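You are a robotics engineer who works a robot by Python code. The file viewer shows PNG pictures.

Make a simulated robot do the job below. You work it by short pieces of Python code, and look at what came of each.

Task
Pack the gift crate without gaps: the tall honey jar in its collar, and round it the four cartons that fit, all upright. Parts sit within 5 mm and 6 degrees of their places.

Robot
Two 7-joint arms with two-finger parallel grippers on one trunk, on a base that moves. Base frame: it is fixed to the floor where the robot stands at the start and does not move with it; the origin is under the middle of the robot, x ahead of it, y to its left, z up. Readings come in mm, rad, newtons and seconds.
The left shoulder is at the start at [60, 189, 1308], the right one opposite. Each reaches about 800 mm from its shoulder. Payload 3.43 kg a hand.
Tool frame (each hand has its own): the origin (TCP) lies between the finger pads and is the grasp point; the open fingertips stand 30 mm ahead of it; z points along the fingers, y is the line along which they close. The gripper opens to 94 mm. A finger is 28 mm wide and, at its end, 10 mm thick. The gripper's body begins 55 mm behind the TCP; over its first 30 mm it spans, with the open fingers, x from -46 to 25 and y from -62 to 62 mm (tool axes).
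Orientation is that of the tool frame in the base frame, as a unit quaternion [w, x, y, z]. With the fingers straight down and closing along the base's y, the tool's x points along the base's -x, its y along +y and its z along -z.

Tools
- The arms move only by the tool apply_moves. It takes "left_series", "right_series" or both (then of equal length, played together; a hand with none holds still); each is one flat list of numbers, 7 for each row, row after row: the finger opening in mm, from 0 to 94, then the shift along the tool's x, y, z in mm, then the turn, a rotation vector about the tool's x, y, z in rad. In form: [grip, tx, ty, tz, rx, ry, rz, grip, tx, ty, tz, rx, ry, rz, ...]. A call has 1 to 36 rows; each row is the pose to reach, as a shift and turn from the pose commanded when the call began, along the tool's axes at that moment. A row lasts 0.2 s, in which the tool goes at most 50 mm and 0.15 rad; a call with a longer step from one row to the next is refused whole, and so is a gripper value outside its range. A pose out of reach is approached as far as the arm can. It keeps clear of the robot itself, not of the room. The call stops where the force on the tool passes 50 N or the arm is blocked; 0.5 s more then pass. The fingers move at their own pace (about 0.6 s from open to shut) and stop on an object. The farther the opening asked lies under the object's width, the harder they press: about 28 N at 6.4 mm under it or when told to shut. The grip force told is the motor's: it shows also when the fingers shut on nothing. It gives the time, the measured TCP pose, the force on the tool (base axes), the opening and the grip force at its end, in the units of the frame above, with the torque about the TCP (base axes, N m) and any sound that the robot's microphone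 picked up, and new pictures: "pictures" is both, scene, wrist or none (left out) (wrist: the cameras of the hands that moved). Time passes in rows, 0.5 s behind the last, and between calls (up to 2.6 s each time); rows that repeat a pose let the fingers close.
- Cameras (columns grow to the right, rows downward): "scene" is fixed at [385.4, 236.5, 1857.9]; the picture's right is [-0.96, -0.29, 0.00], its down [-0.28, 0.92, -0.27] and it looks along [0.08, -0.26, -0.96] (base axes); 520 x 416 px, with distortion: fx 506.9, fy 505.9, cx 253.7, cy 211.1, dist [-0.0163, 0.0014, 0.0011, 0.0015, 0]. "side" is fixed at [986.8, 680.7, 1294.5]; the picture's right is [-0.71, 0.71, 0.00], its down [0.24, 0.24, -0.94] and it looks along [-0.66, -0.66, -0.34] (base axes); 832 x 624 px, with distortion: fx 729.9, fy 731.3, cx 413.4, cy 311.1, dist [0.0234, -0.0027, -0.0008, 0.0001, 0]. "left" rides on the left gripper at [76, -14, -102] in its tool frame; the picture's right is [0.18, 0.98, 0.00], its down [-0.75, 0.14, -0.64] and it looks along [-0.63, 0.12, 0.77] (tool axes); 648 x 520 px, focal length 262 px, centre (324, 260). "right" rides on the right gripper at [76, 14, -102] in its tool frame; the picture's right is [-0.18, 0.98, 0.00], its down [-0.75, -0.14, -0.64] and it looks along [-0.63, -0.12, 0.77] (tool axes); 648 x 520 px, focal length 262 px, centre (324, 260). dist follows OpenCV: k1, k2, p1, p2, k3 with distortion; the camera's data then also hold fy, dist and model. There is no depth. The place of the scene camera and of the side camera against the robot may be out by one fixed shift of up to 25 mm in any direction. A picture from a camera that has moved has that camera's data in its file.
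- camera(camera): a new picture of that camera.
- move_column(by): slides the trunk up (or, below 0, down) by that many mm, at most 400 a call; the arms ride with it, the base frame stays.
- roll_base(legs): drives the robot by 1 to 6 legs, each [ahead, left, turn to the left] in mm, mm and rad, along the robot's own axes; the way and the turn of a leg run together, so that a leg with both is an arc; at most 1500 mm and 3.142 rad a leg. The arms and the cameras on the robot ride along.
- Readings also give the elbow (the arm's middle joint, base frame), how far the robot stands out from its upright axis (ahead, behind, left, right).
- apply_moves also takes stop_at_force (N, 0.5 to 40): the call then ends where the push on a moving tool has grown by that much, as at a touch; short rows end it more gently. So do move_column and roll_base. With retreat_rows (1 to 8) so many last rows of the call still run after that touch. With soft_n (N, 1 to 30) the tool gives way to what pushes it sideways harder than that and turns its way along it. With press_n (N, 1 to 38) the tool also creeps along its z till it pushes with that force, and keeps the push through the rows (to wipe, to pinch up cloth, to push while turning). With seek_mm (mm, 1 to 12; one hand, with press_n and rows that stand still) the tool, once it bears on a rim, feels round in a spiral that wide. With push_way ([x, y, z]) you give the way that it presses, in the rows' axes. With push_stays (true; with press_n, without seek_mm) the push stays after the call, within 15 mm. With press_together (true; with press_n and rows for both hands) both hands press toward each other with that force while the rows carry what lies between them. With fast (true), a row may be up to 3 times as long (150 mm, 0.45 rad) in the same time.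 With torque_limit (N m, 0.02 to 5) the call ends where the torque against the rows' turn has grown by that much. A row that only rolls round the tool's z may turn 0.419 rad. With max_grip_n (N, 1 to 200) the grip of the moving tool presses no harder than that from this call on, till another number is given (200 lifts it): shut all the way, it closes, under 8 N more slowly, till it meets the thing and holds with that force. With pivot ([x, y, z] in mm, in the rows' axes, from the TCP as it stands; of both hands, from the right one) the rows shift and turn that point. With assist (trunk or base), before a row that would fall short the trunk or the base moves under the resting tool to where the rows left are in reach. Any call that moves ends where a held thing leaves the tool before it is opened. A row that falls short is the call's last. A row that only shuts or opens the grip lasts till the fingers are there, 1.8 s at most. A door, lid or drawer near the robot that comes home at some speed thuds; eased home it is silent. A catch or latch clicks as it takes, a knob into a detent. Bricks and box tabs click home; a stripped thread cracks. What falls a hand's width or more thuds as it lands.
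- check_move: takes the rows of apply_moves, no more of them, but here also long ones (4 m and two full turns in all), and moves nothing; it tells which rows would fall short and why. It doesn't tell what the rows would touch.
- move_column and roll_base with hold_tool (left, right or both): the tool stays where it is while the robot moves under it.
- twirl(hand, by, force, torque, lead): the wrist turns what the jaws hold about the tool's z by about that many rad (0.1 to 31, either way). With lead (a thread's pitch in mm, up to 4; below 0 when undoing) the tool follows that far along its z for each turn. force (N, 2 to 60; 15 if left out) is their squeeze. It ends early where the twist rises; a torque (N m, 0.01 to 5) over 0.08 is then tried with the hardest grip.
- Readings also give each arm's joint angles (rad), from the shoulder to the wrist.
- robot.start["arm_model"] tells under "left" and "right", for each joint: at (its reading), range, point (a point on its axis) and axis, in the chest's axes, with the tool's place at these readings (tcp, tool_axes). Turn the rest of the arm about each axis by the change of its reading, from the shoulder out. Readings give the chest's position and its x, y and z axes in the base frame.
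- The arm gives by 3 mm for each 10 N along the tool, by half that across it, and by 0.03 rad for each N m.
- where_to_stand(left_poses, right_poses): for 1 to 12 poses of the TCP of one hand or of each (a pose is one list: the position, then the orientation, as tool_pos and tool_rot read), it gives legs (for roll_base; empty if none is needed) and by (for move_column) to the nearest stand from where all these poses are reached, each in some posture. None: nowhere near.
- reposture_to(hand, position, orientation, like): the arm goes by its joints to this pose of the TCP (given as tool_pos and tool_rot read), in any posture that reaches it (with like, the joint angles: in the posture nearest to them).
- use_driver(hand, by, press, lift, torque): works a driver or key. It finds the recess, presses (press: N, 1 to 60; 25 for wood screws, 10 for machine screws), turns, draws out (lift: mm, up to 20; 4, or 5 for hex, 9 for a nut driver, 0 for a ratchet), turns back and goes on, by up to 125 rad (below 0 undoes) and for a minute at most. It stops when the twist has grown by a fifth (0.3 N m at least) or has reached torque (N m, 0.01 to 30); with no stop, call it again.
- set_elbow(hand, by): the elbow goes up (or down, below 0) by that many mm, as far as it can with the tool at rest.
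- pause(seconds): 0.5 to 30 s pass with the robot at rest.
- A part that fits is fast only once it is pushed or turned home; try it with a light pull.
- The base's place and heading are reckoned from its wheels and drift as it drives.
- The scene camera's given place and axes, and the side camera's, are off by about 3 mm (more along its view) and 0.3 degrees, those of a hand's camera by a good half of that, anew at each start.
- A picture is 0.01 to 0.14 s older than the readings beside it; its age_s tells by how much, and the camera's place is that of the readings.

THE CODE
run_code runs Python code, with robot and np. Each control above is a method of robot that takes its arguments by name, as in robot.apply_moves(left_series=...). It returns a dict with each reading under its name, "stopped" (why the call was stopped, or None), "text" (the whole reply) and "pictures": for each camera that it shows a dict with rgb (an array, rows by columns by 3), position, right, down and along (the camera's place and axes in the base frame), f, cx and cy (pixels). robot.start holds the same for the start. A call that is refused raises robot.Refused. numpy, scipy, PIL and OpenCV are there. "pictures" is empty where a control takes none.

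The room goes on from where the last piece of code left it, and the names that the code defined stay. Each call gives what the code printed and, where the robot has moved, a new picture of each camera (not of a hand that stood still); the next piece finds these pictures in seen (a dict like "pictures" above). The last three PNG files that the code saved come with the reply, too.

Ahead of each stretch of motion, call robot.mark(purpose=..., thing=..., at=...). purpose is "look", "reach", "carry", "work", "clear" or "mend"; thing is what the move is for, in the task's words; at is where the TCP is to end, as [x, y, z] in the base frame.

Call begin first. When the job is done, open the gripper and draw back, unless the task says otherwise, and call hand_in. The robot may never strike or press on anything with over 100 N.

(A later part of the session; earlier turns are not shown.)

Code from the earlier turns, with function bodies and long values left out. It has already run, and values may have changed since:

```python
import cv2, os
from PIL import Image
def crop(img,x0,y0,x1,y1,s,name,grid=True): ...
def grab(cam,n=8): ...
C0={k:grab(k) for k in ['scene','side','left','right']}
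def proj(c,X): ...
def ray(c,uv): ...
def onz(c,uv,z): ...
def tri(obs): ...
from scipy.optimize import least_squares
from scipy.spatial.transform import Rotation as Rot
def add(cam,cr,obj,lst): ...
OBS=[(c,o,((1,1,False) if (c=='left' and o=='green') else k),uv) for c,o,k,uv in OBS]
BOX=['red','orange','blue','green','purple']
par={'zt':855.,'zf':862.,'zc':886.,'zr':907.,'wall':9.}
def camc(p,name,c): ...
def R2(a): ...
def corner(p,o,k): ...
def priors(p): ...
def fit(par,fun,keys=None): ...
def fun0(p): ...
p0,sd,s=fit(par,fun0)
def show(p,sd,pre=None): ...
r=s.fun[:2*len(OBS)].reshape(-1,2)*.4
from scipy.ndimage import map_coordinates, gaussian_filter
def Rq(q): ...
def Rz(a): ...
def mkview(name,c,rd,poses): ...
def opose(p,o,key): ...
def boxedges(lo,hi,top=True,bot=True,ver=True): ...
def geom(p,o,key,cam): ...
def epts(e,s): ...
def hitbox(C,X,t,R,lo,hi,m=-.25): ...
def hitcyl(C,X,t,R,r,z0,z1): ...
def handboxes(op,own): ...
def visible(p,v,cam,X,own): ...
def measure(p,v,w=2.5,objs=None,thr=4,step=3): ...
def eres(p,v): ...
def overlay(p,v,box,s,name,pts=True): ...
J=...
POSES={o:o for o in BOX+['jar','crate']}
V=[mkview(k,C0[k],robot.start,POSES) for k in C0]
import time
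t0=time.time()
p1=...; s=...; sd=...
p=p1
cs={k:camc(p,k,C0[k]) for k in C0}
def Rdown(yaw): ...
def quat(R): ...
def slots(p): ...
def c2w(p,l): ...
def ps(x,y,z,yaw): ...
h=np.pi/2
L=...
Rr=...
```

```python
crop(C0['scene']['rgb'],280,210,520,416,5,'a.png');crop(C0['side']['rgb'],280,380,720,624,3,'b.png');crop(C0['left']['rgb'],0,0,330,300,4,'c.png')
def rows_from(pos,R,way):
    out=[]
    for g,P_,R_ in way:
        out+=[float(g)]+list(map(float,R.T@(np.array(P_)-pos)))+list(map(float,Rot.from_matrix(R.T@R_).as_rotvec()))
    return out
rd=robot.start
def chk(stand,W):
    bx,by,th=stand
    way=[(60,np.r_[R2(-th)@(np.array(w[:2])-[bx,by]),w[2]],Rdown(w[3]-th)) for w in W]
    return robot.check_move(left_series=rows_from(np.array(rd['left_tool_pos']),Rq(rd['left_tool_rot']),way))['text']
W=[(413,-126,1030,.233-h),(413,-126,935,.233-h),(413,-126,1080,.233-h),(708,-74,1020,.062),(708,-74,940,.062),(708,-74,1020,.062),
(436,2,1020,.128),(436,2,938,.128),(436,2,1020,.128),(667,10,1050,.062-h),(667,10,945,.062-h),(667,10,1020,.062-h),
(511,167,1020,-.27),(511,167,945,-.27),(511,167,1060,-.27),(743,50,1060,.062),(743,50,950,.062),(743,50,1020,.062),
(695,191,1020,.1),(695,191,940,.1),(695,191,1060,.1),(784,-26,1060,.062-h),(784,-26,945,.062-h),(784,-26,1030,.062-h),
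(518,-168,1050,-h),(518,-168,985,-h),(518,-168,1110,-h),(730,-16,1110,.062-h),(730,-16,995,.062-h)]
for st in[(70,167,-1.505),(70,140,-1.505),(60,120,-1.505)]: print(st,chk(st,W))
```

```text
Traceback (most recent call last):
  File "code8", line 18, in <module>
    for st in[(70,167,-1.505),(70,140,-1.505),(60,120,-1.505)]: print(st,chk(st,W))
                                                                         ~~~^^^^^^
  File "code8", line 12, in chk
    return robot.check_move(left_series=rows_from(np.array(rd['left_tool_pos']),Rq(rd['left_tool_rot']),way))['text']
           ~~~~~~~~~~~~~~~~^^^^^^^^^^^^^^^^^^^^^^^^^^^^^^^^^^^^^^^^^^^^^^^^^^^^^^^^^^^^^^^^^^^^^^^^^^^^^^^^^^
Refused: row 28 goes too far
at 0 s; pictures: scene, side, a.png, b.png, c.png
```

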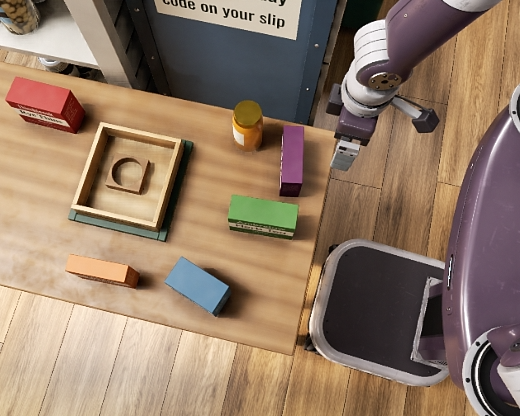

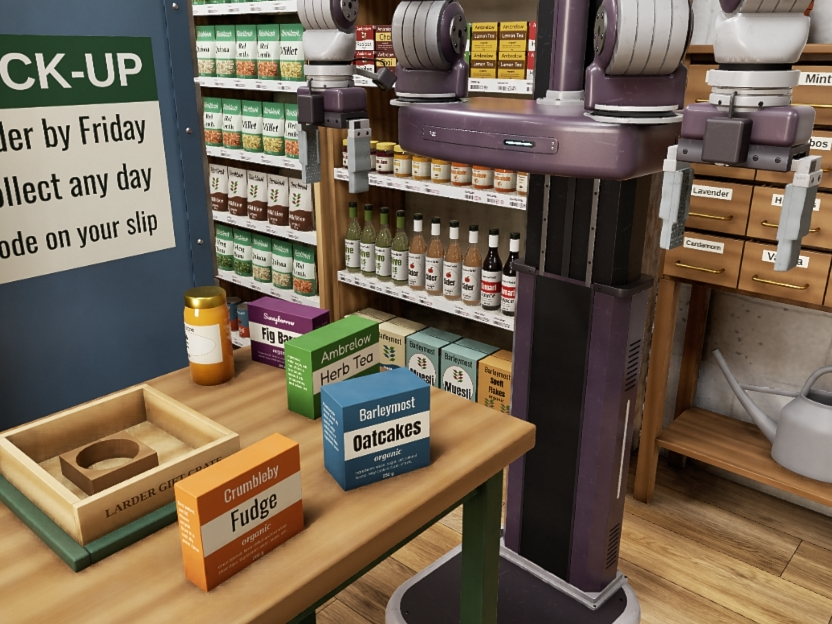

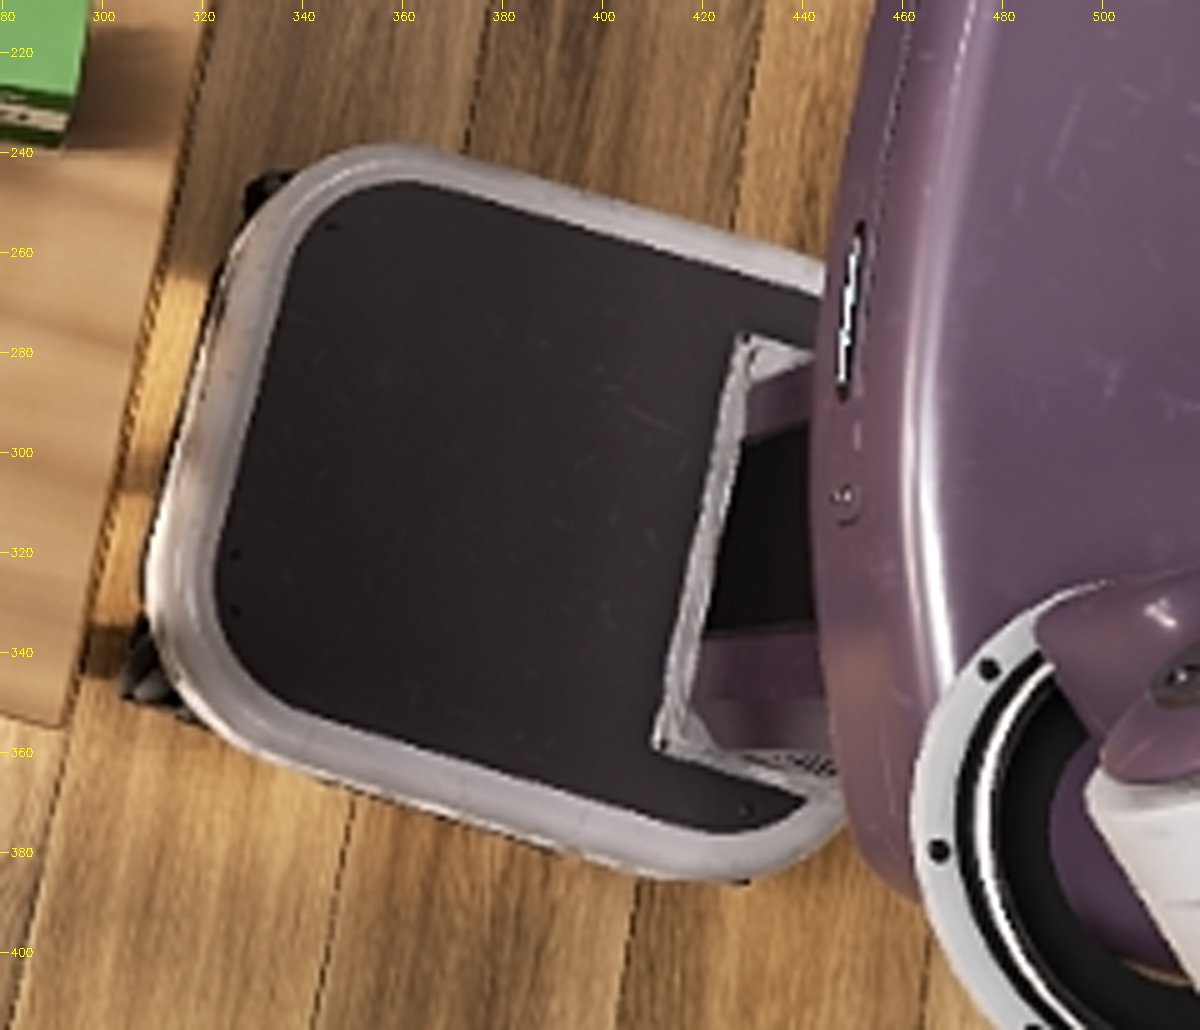

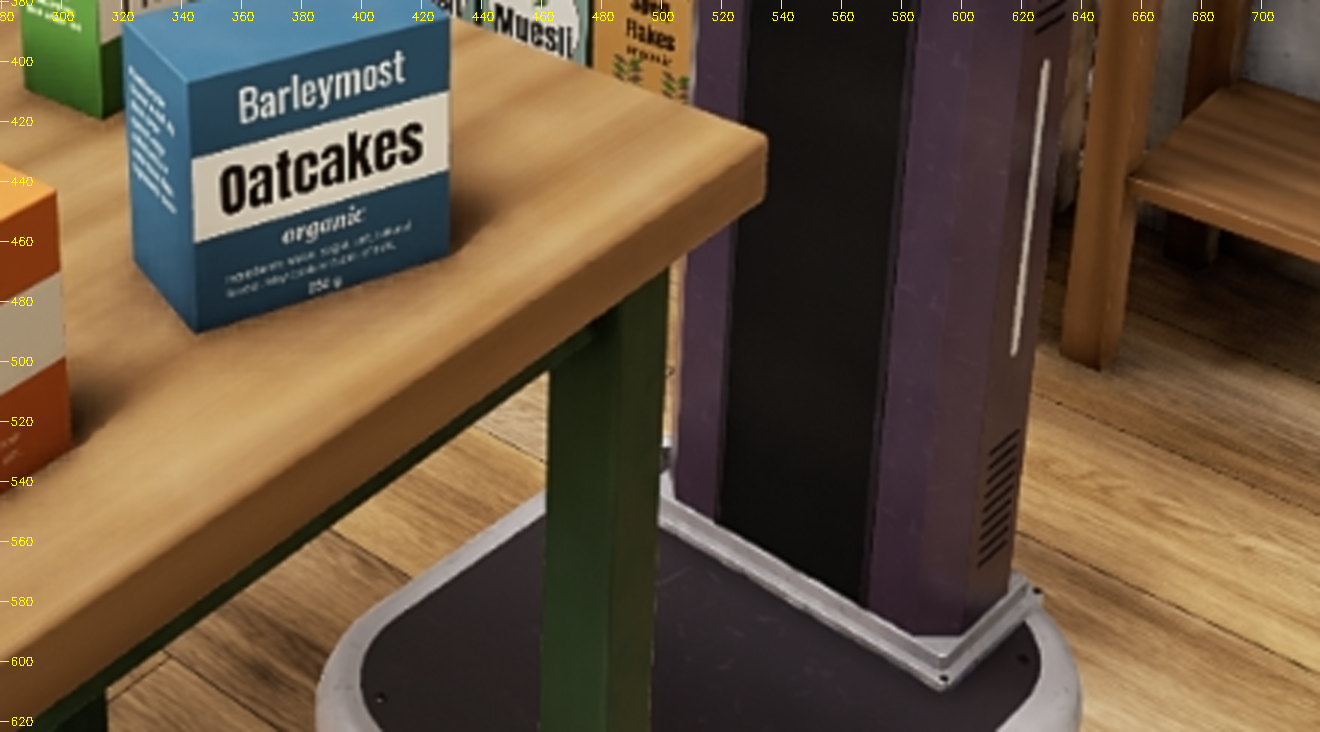

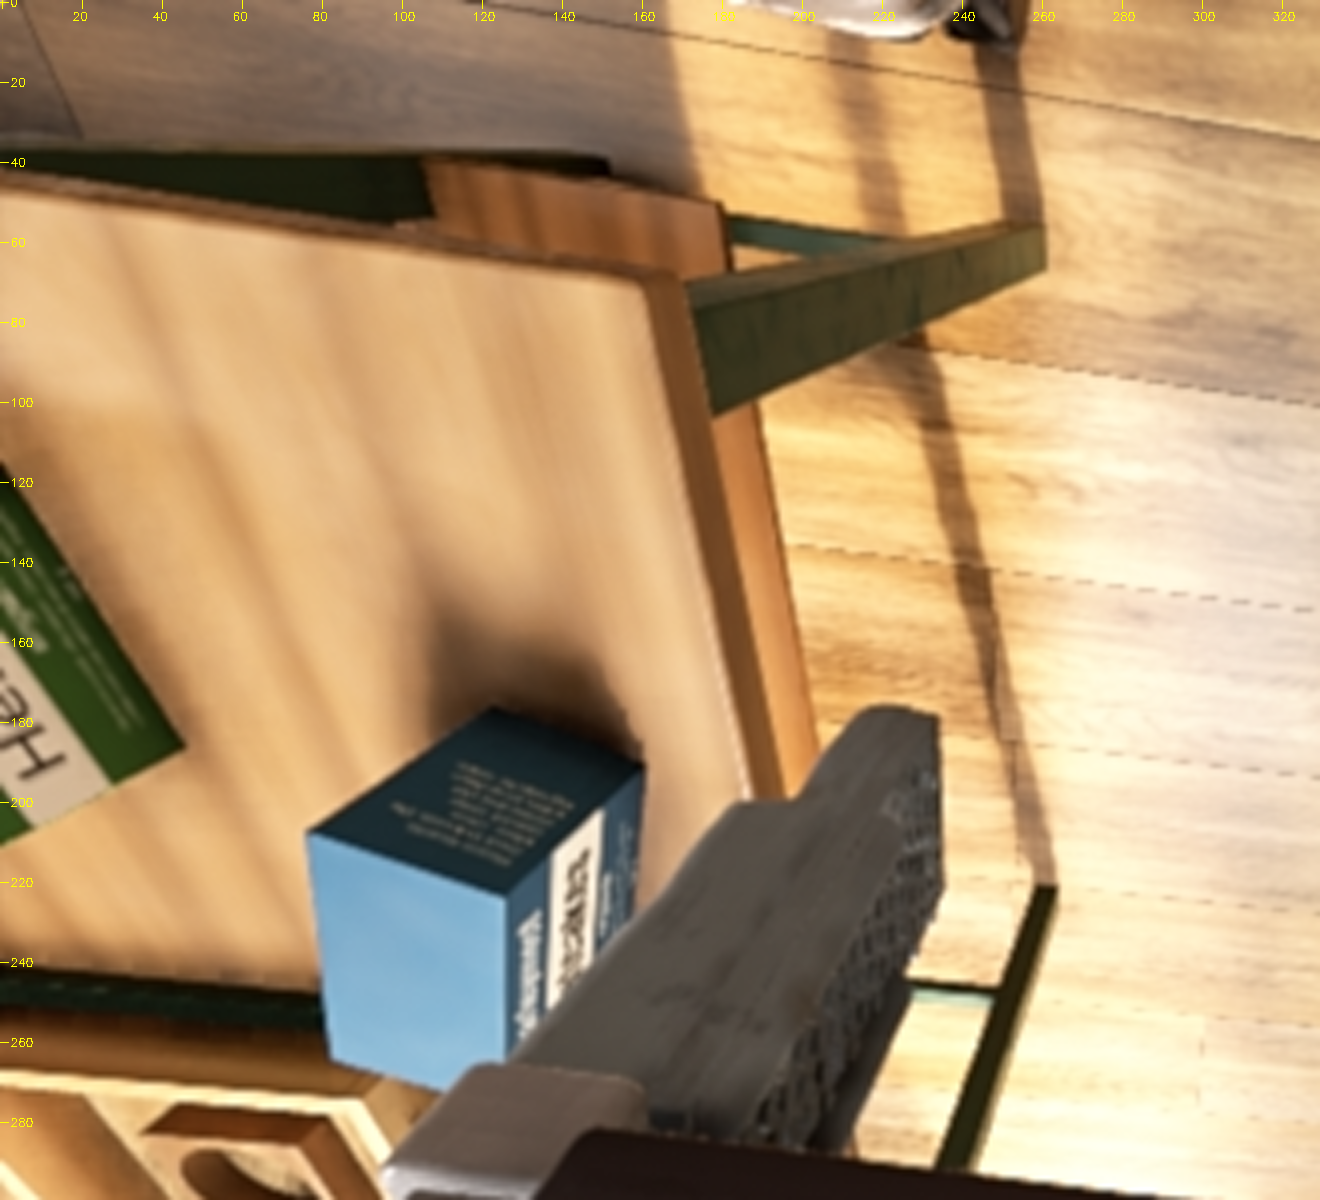

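```python
print('base bolt',tri([(cs['scene'],(412,358.5)),(cs['side'],(594.5,606))]))
for uv in[(400,246),(380,375),(315,300),(326,259),(320,354)]: print(uv,onz(cs['scene'],uv,260).round())
print('caster',onz(cs['scene'],(304,349),40).round(),onz(cs['left'],(252,12),40).round())
print('leg foot',onz(cs['left'],(260,56),0).round(),onz(cs['left'],(261,66),0).round(),onz(cs['left'],(151,39),0).round())
print('shelf',onz(cs['left'],(179,50),250).round())
print('green cabinet',onz(cs['left'],(537,104),0).round(),onz(cs['left'],(472,225),0).round())
print('drawer leg',onz(cs['side'],(646,503),0).round())
for st in[(70,167,-1.505),(70,140,-1.505),(90,160,-1.505)]: print(st,chk(st,W[:18]),'|',chk(st,W[18:]))
```

```text
base bolt (array([-84.8958847 , 132.42681908, 258.95277403]), [array([-0. , -0.1]), array([0.1, 0. ])])
(400, 246) [  24. -198.  260.]
(380, 375) [ -2. 207. 260.]
(315, 300) [242.  46. 260.]
(326, 259) [241. -89. 260.]
(320, 354) [186. 199. 260.]
caster [216. 192.  40.] [219. 179.  40.]
leg foot [335. 202.   0.] [365. 206.   0.] [ 359. -187.    0.]
shelf [346.  11. 250.]
green cabinet [ 281. 1329.    0.] [ 869. 1386.    0.]
drawer leg [-835. -130.    0.]
(70, 167, -1.505) every row is in reach | every row is in reach
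(70, 140, -1.505) every row is in reach | every row is in reach
(90, 160, -1.505) every row is in reach | every row is in reach
at 0 s; pictures: scene, side
```

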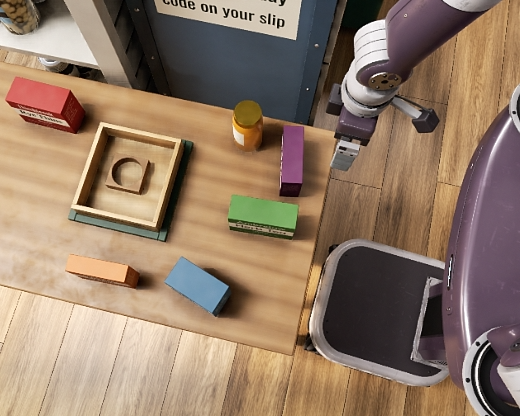

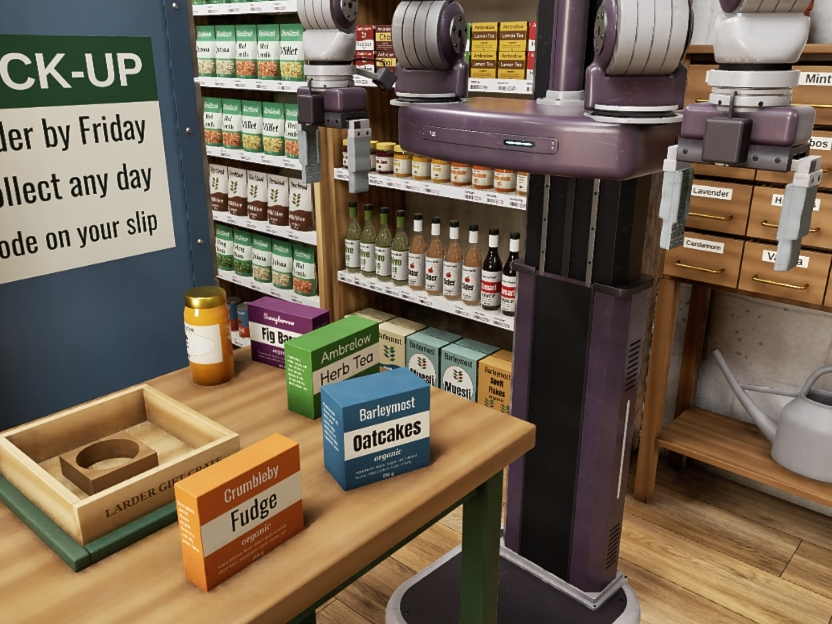

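```python
robot.mark(purpose='reach',thing='Fig Bars carton',at=[536,-139,1137])
rd=robot.roll_base(legs=[[-53,179,-1.503]])
print(rd['text'])
```

```text
time: 4.1
left_tool_pos: [540.9, -126.1, 1136.0]
left_tool_rot: [-0.002, 0.676, 0.737, 0.0]
left_wrist_force: [-0.7, -0.4, 0.6]
left_moment: [0.02, 0.01, 0.01]
left_opening: 94.0
left_finger_force: 0.0
left_joint angles: [0.766, 0.188, 0.661, 1.67, 0.0, 0.623, -0.766]
left_elbow: [399.5, -2.9, 1542.2]
right_tool_pos: [-6.6, -185.5, 1131.5]
right_tool_rot: [-0.002, 0.676, 0.737, 0.0]
right_wrist_force: [0.2, 0.1, 0.6]
right_moment: [0.03, -0.03, 0.0]
right_opening: 93.9
right_finger_force: 0.1
right_joint angles: [-0.271, 0.208, 0.372, 2.185, -0.002, 0.379, 0.272]
right_elbow: [-52.6, -61.0, 1578.2]
trunk travel left (down, up): [-880.0, 110.0]
robot x, y, heading: [77.9, 151.2, -1.489]
stands out: [381.0, 264.0, 500.0, 269.0]
chest position: [77.8, 152.4, 1307.6]
chest axes: [[0.0852, -0.9964, -0.0013], [0.9964, 0.0852, -0.0007], [0.0008, -0.0012, 1.0]]
at 4 s; pictures: scene, right, left, side
```

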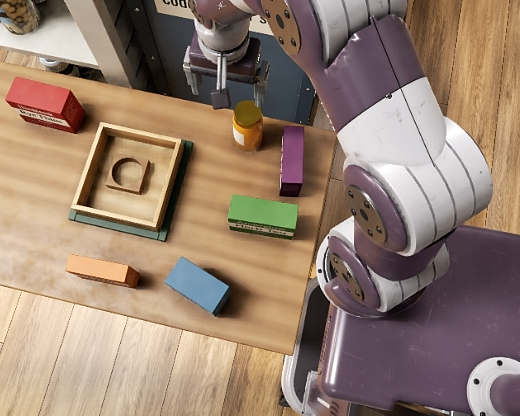

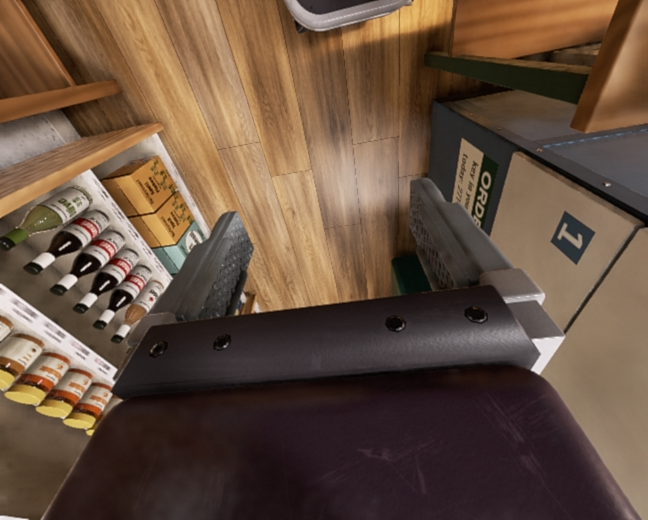

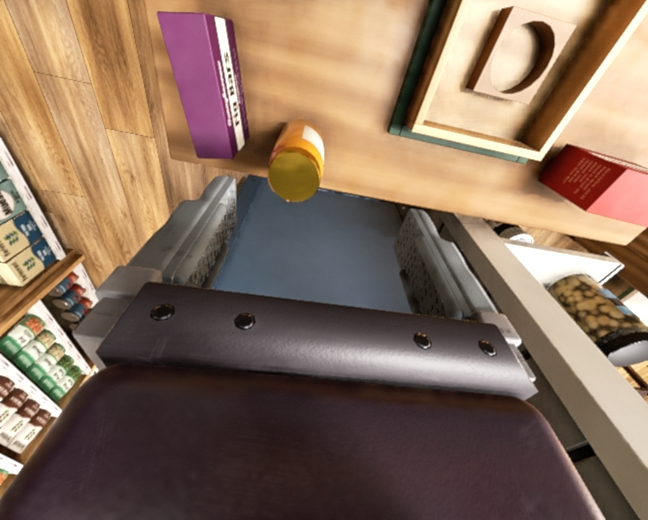

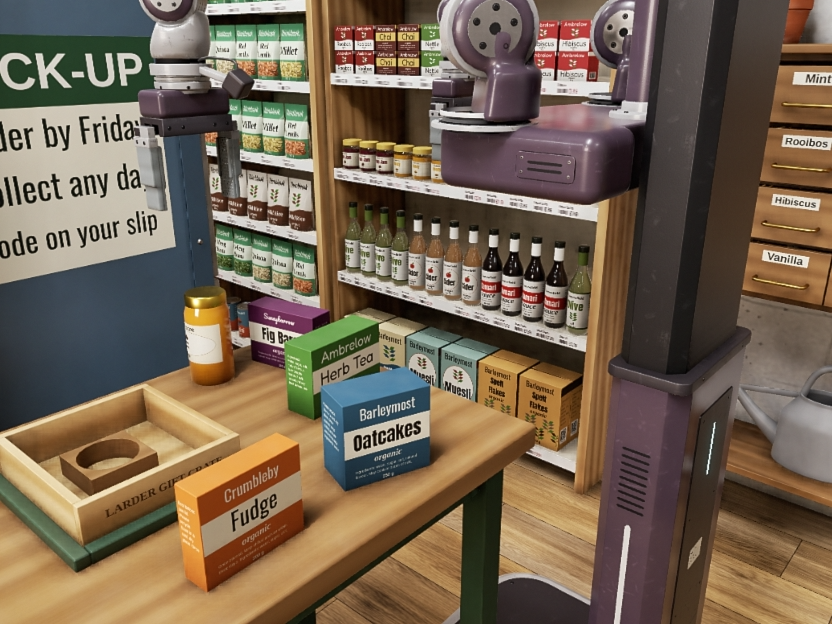

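```python
def camc(p,name,c):
    c=dict(c); Rm=np.array([c['right'],c['down'],c['along']]).T
    U,_,Vt=np.linalg.svd(Rm); Rm=U@Vt
    d=np.array([p[f'{name}{i}'] for i in range(6)])
    if 'vid' in c: d=d+np.array([p.get(f"v{c['vid']}_{i}",0) for i in range(6)])
    pos=c['position']+Rm@d[:3]
    fixed=name in('scene','side')
    if fixed: pos=pos+np.array([p[f'sh{i}'] for i in range(3)])
    Rm=Rm@Rot.from_rotvec(d[3:]).as_matrix()
    if fixed or c.get('old'):
        Q=Rz(p['od2']);b=np.array([78.,151,0]);pos=Q@(pos-b)+b+[p['od0'],p['od1'],0];Rm=Q@Rm
    c.update(position=pos,right=Rm[:,0],down=Rm[:,1],along=Rm[:,2])
    pp=p['pp_fix'] if fixed else p['pp_hand']
    c['cx']=c['cx']+pp; c['cy']=c['cy']+pp
    if name=='left': c['f']=c['f']*(1+p['fl'])
    return c
C0['left']['old']=True;C0['right']['old']=True
p=dict(p1);p.update(od0=0.,od1=0.,od2=0.,fl=0.)
def priors2(p):
    r=list(priors(p))+[p['od0']/10,p['od1']/10,p['od2']/.03,p['fl']/.002]
    r+=[p[k]/(.3 if int(k[-1])<3 else .001) for k in p if k[0]=='v' and k[1].isdigit()]
    return r
def toolcam(c,rd):
    R=Rq(rd['left_tool_rot']);return (R.T@(c['position']-rd['left_tool_pos'])).round(2),(R.T@np.array([c['right'],c['down'],c['along']]).T).T.round(4)
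print(rd['left_tool_rot'],rd['left_tool_pos'])
c=grab('left');print(toolcam(c,rd),toolcam(C0['left'],robot.start))
NV=[0]
def newview(rd,poses,n=6):
    c=grab('left',n);NV[0]+=1;c['vid']=NV[0]
    for i in range(6): p[f'v{NV[0]}_{i}']=0.
    return mkview('left',c,rd,poses)
v1=newview(rd,POSES)
overlay(p,v1,(130,0,648,240),3,'a.png')
```

```text
[-0.002, 0.676, 0.737, 0.0] [540.9, -126.1, 1136.0]
(array([  76.23,  -14.69, -103.74]), array([[ 0.1818,  0.9833, -0.0024],
       [-0.7535,  0.1378, -0.6428],
       [-0.6318,  0.1187,  0.766 ]])) (array([  75.9 ,  -15.  , -102.35]), array([[ 0.1846,  0.9828,  0.0012],
       [-0.7536,  0.1424, -0.6417],
       [-0.6309,  0.1175,  0.7668]]))
at 4 s; pictures: a.png
```

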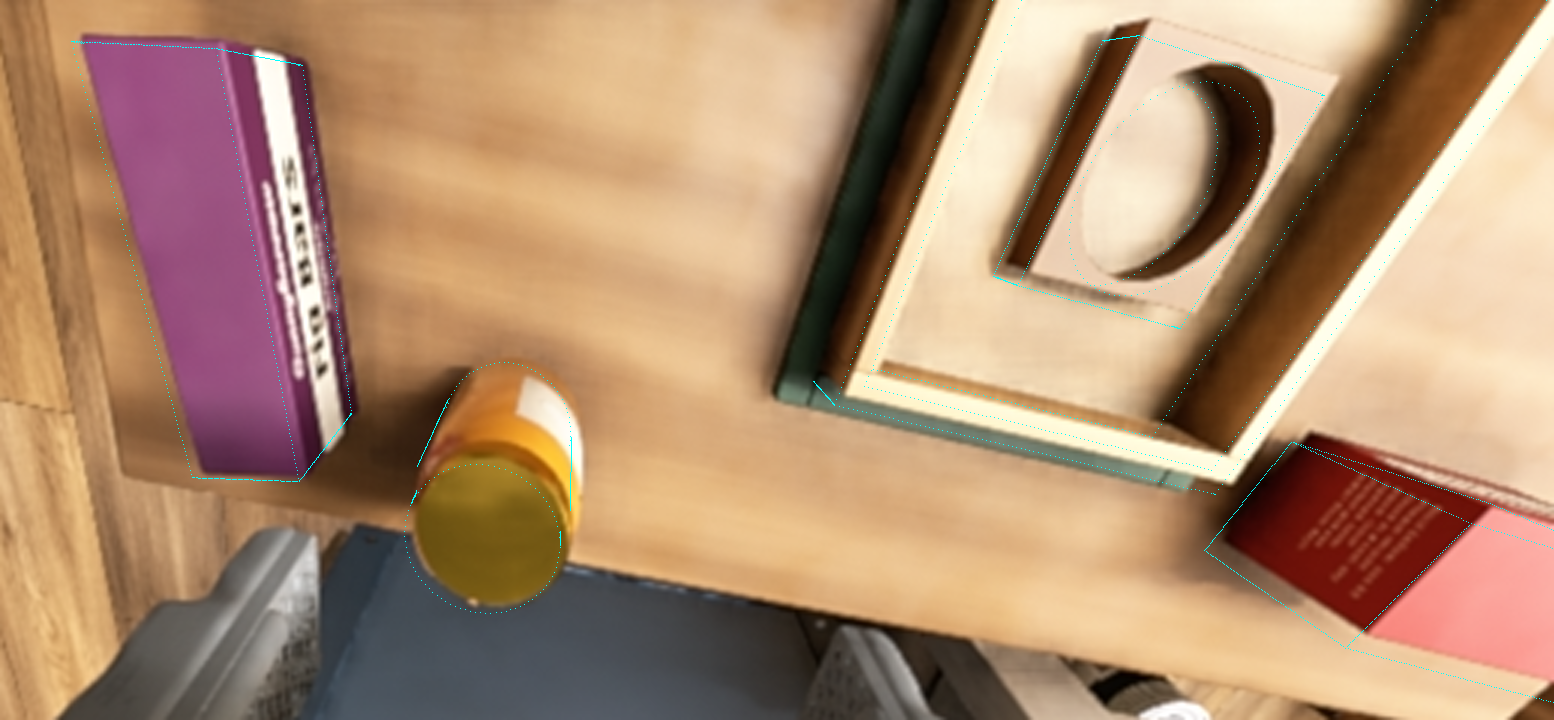

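```python
r=robot.camera(camera='left');print(r['text'],[k for k in r]);print({k:v for k,v in r['pictures']['left'].items() if k!='rgb'});print({k:v for k,v in seen['left'].items() if k!='rgb'} if 'left' in seen else None)
def shiftworld(p,dx,dy,da):
    p=dict(p);b=np.array([78.,151])
    for o in BOX+['jar','cr']:
        p[o+'_x'],p[o+'_y']=R2(da)@(np.array([p[o+'_x'],p[o+'_y']])-b)+b+[dx,dy]
        if o!='jar':p[o+'_a']+=da
    p['od0']+=dx;p['od1']+=dy;p['od2']+=da;return p
pts=[('purple',(-1,1,True),(81,34)),('purple',(-1,-1,True),(202,471)),('purple',(1,-1,False),(357,409)),('collar',(-1,1,True),(1152,17)),('collar',(1,1,True),(1339,75)),('outer',(1,-1,True),(1233,485)),('outer',(-1,-1,True),(845,393)),('red',(-1,-1,False),(1223,538))]
def f(x):
    q=shiftworld(p,*x);cam=camc(q,'left',v1['c']);return np.ravel([proj(cam,corner(q,o,k))[0]-[130+u/3-.5,w/3-.5] for o,k,(u,w) in pts])
s=least_squares(f,[0,0,0]);print(s.x,s.fun.round(1))
p=shiftworld(p,*s.x);V.append(v1)
def refit(new,ws=(3,2,1.5),keys=None):
    global p,sd
    for w in ws:
        for v in new: measure(p,v,w=w)
        p,sd,s=fit(p,lambda p:np.concatenate([eres(p,v) for v in V]+[priors2(p)]+[np.array(e(p),float).ravel() for e in EXTRA]),keys)
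    print('rms',[round(float(np.sqrt((eres(p,v)**2).mean())),2) for v in V])
EXTRA=[]
refit([v1]);show(p,sd)
overlay(p,v1,(130,0,648,240),3,'a.png')
```

```text
taken ['stopped', 'text', 'taken', 'pictures']
{'position': array([ 520. ,  -51.7, 1240. ]), 'right': array([9.640e-01, 2.659e-01, 3.000e-04]), 'down': array([ 0.2041, -0.7406,  0.6402]), 'along': array([ 0.1704, -0.6171, -0.7682]), 'f': 262.2, 'cx': 324.0, 'cy': 260.0, 'age_s': 0.097}
{'position': array([ 520. ,  -51.7, 1240. ]), 'right': array([9.640e-01, 2.659e-01, 3.000e-04]), 'down': array([ 0.2041, -0.7406,  0.6402]), 'along': array([ 0.1704, -0.6171, -0.7682]), 'f': 262.2, 'cx': 324.0, 'cy': 260.0, 'age_s': 0.097}
[ 0.16307418 -0.57443689  0.00916811] [-0.7 -0.1 -0.2  0.9  0.7  0.   0.6 -0.2  1.  -0.1 -0.6 -1.   0.3  0.6
 -1.3  0.6]
rms [0.84, 0.64, 0.67, 0.61, 0.64]
zt=852.4±1.8; zf=860.3±1.7; zc=883.9±1.7; zr=904.5±1.7; wall=8.8±0.075; red_x=937.7±2; red_y=-92.9±1.6; red_a=0.0340±0.0022; red_lx=118.7±0.46; red_ly=55.7±0.19; red_h=96.5±0.37; orange_x=693.6±1.5; orange_y=196.7±1.5; orange_a=0.1098±0.0024; orange_lx=111.1±0.33; orange_ly=31.3±0.17; orange_h=95.1±0.29; blue_x=510.7±1.2; blue_y=170.8±1.4; blue_a=-0.2578±0.0026; blue_lx=102.8±0.3; blue_ly=55.2±0.18; blue_h=98.6±0.29; green_x=436.3±1; green_y=4.9±1.3; green_a=0.1370±0.0022; green_lx=126.7±0.37; green_ly=47.4±0.17; green_h=92.7±0.28; purple_x=415.6±0.98; purple_y=-123.7±1.3; purple_a=0.2422±0.0021; purple_lx=39.6±0.15; purple_ly=119.2±0.34; purple_h=88.9±0.27; cr_x=722.0±1.5; cr_y=-2.6±1.4; cr_a=0.0722±0.0018; cr_lx=155.9±0.43; cr_ly=171.8±0.47; co_x=7.9±0.069; co_y=-8.0±0.1; co_lx=71.7±0.21; co_ly=71.5±0.22; scene0=0.5±1.8; scene1=0.6±1.6; scene2=-1.3±2.4; scene3=0.0003±0.0013; scene4=0.0008±0.0013; scene5=0.0005±0.0013; side0=-0.6±1.6; side1=0.2695±1.8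; side2=-0.6±2.6; side3=0.0005±0.00081; side4=0.0012±0.0014; side5=-0.0002±0.00066; left0=-0.1174±1; left1=-0.9±0.94; left2=0.6±1.6; left3=-0.0027±0.00094; left4=0.0017±0.001; left5=0.0005±0.0011; right0=0.2480±1; right1=0.9±0.93; right2=-0.7±1.6; right3=0.0009±0.0012; right4=-0.0039±0.0013; right5=-0.0017±0.0011; sh0=-5.7±2.4; sh1=13.2±2.2; sh2=-2.5±2.3; pp_hand=-0.7±0.17; pp_fix=0.3678±0.41; jar_x=520.0±1.1; jar_y=-164.7±1.4; jar_h=126.4±0.39; jar_r=30.0±0.11; jar_rl=26.4±0.13; co_r=31.2±0.12; od0=-0.3970±1.5; od1=-0.2121±1.6; od2=0.0098±0.0014; fl=0.0011±0.0013; v1_0=0.0004±0.3; v1_1=-0.0102±0.29; v1_2=0.0121±0.29; v1_3=0.0012±0.001; v1_4=-0.0003±0.00089; v1_5=-0.0002±0.00093
at 4 s; pictures: a.png
```

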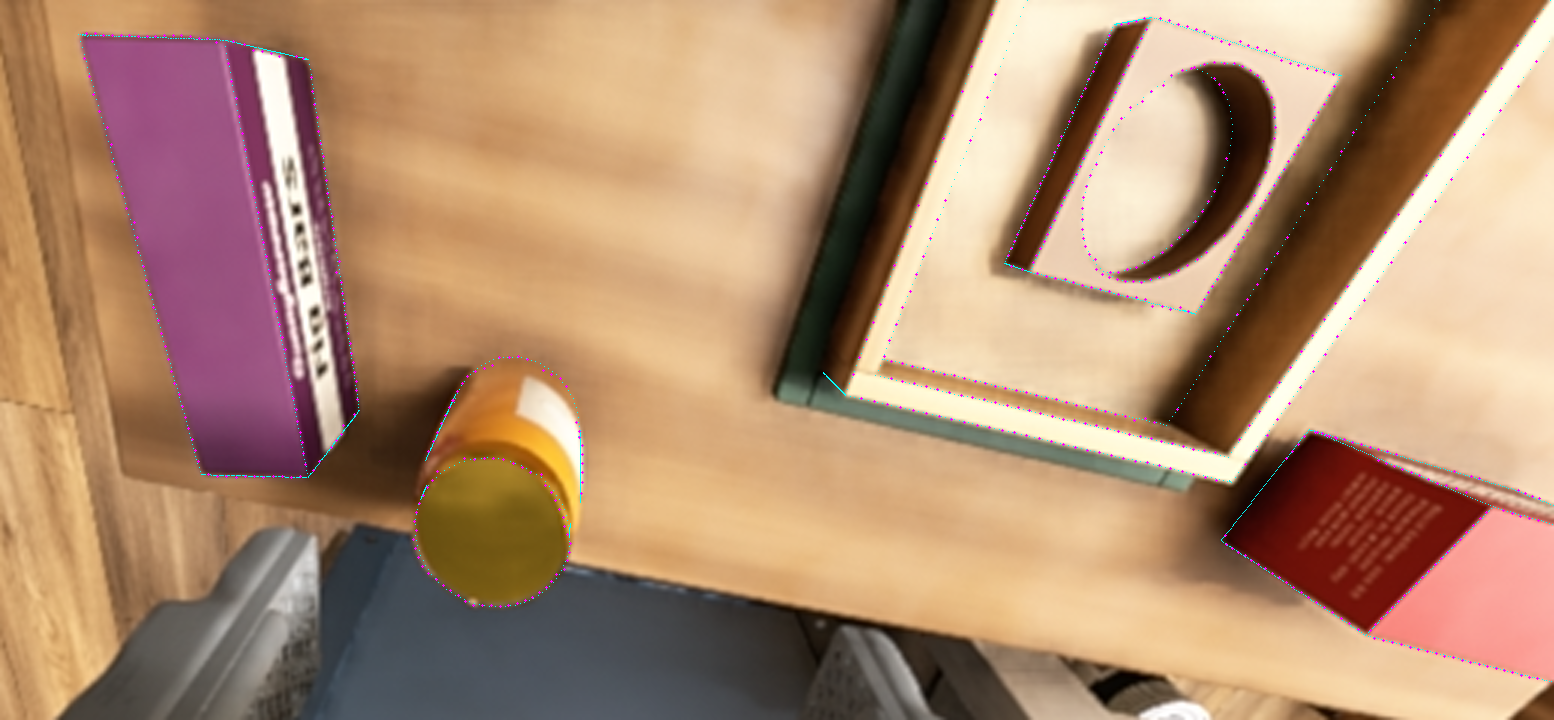

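```python
def orth(c):
    U,_,Vt=np.linalg.svd(np.array([c['right'],c['down'],c['along']]).T);return U@Vt
PAIRS=[(robot.start['pictures']['left'],robot.start)]
def handeye():
    ts=[];Rs=[]
    for c,r in PAIRS:
        R=Rq(r['left_tool_rot']);ts.append(R.T@(c['position']-r['left_tool_pos']));Rs.append(R.T@orth(c))
    return np.mean(ts,0),Rot.from_matrix(Rs).mean().as_matrix()
def tool_of(c):
    t,Rc=handeye();R=orth(c)@Rc.T;return c['position']-R@t,R
def now(): return tool_of(robot.camera(camera='left')['pictures']['left'])
def yaw_of(R): return np.arctan2(-R[1,0],-R[0,0])
def tilt_of(R): return Rot.from_matrix(R@Rdown(yaw_of(R)).T).as_rotvec()[:2]
def curve(pts,rad):
    pts=[np.array(q,float) for q in pts];out=[pts[0]]
    for i in range(1,len(pts)-1):
        a,b,c=pts[i-1],pts[i],pts[i+1];la,lc=np.linalg.norm(a-b),np.linalg.norm(c-b);r=rad[i-1] if np.ndim(rad) else rad
        A=b+(a-b)/la*min(r,la*(1 if i==1 else .5));C=b+(c-b)/lc*min(r,lc*(1 if i==len(pts)-2 else .5))
        out+=[(1-t)**2*A+2*t*(1-t)*b+t*t*C for t in np.linspace(0,1,20)]
    out.append(pts[-1]);out=np.array(out);return out,np.r_[0,np.cumsum(np.linalg.norm(np.diff(out,axis=0),axis=1))]
def plan(P0,R0,pts,R1,g0,g1,rad=50,v=40,turn=(0,0),gr=(0,0),w=.13):
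    X,S=curve([P0]+list(pts),rad);L=S[-1];rv=Rot.from_matrix(R0.T@R1).as_rotvec()
    for n in range(2,37):
        t=(np.arange(n)+.5);vel=np.minimum(1,np.minimum(t,n-t)/min(3,n/2));s=np.cumsum(vel)/vel.sum()*L
        f=np.clip((s-turn[0])/(L-turn[0]-turn[1]),0,1);g=np.clip((s-gr[0])/(L-gr[0]-gr[1]),0,1)
        if np.diff(np.r_[0,s]).max()<=v and np.diff(np.r_[0,f]).max()*np.linalg.norm(rv)<=w: break
    return [(g0+(g1-g0)*gi,np.array([np.interp(si,S,X[:,k]) for k in range(3)]),R0@Rot.from_rotvec(rv*fi).as_matrix()) for si,fi,gi in zip(s,f,g)]
def run(P0,R0,way,**kw):
    global rd,CMD
    rd=robot.apply_moves(left_series=rows_from(P0,R0,way),pictures='wrist',**kw)
    PAIRS.append((rd['pictures']['left'],rd));CMD=(way[-1][1],way[-1][2])
    Pn,Rn=tool_of(rd['pictures']['left'])
    print(len(way),'rows; stopped',rd['stopped'],'pos',rd['left_tool_pos'],'err',(Pn-way[-1][1]).round(2),Rot.from_matrix(Rn@way[-1][2].T).as_rotvec().round(4),'F',rd['left_wrist_force'],'M',rd['left_moment'],'open',rd['left_opening'],rd['left_finger_force'],'chest',rd['chest position'],[l for l in rd['text'].split('\n') if 'sound' in l or 'heard' in l])
P0,R0=now();print(P0,yaw_of(R0),tilt_of(R0))
G=np.array([p['purple_x'],p['purple_y'],985.]);yw=p['purple_a']-h
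way=plan(P0,R0,[[G[0],G[1],1075],G],Rdown(yw),94,64,rad=70,turn=(0,30),gr=(0,30))
robot.mark(purpose='reach',thing='Fig Bars carton',at=[float(G[0]),float(G[1]),936.])
run(P0,R0,way)
```

```text
[ 541.36895693 -125.84905597 1137.49621871] -1.4873353489226986 [ 0.00235432 -0.00091307]
9 rows; stopped None pos [412.5, -122.2, 984.0] err [-2.35  2.14 -0.68] [-0.0002  0.0015  0.0016] F [-0.1, 0.2, 0.1] M [-0.04, -0.01, -0.01] open 64.5 0.0 chest [77.7, 152.7, 1307.6] []
at 7 s; pictures: scene, left, side
```

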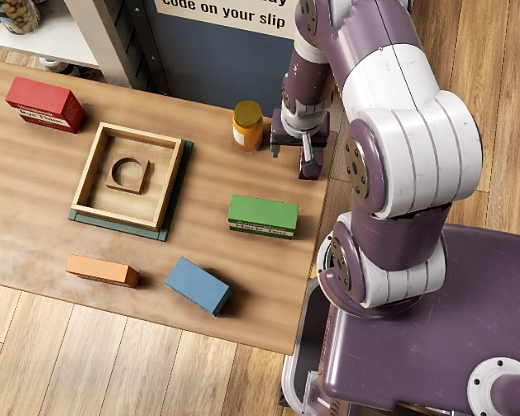

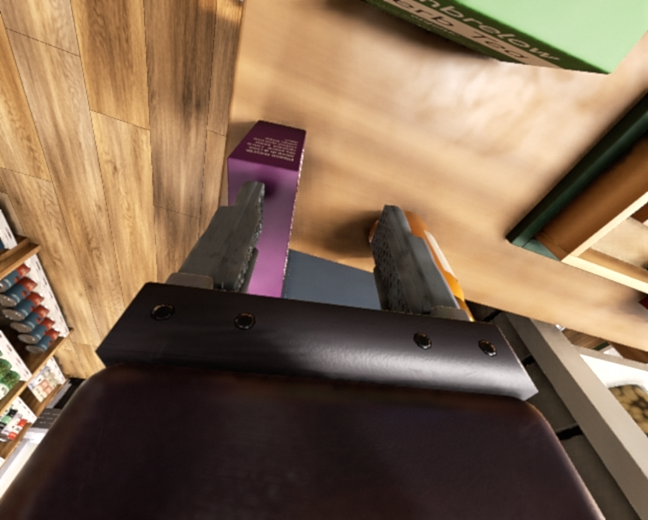

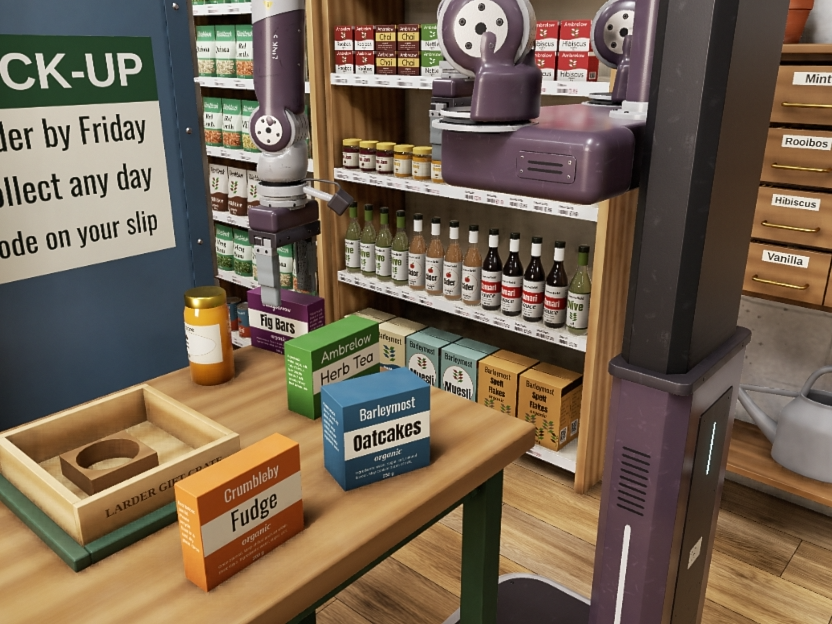

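```python
print(rd['text'])
P2=dict(POSES);P2['purple']='purple@1'
p.update({'purple@1_x':p['purple_x'],'purple@1_y':p['purple_y'],'purple@1_a':p['purple_a'],'purple@1_z':p['zt']})
EXTRA.append(lambda p:[(p['purple@1_z']-p['zt'])/.02])
v2=newview(rd,P2);v2s=mkview('side',grab('side',3),rd,P2)
overlay(p,v2,(180,0,648,340),3,'a.png');overlay(p,v2s,(160,200,460,500),4,'b.png')
Image.fromarray(rd['pictures']['left']['rgb']).save('c.png');print(now())
```

```text
time: 7.0
left_tool_pos: [412.5, -122.2, 984.0]
left_tool_rot: [-0.001, 0.616, 0.788, -0.001]
left_wrist_force: [-0.1, 0.2, 0.1]
left_moment: [-0.04, -0.01, -0.01]
left_opening: 64.5
left_finger_force: 0.0
left_joint angles: [0.464, 0.365, 0.981, 1.728, 0.026, 0.066, -0.333]
left_elbow: [383.8, -78.2, 1457.8]
right_tool_pos: [-6.5, -185.4, 1131.5]
right_tool_rot: [-0.002, 0.676, 0.737, 0.0]
right_wrist_force: [-0.7, -0.3, 0.1]
right_moment: [-0.02, 0.03, -0.01]
right_opening: 93.9
right_finger_force: 0.1
right_joint angles: [-0.272, 0.208, 0.372, 2.185, -0.002, 0.379, 0.272]
right_elbow: [-52.6, -61.0, 1578.2]
left joints allow a turn about the tool's z of: [5.411, -6.109]
trunk travel left (down, up): [-880.0, 110.0]
robot x, y, heading: [77.8, 151.2, -1.489]
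stands out: [381.0, 264.0, 364.0, 269.0]
chest position: [77.7, 152.7, 1307.6]
chest axes: [[0.0858, -0.9963, -0.0011], [0.9963, 0.0858, -0.0006], [0.0007, -0.001, 1.0]]
(array([ 413.27862884, -121.52131262,  984.32229613]), array([[-2.41357843e-01,  9.70435041e-01, -1.49076428e-03],
       [ 9.70436168e-01,  2.41357851e-01, -1.77789449e-04],
       [ 1.87274551e-04, -1.48960245e-03, -9.99998873e-01]]))
at 7 s; pictures: a.png, b.png, c.png
```

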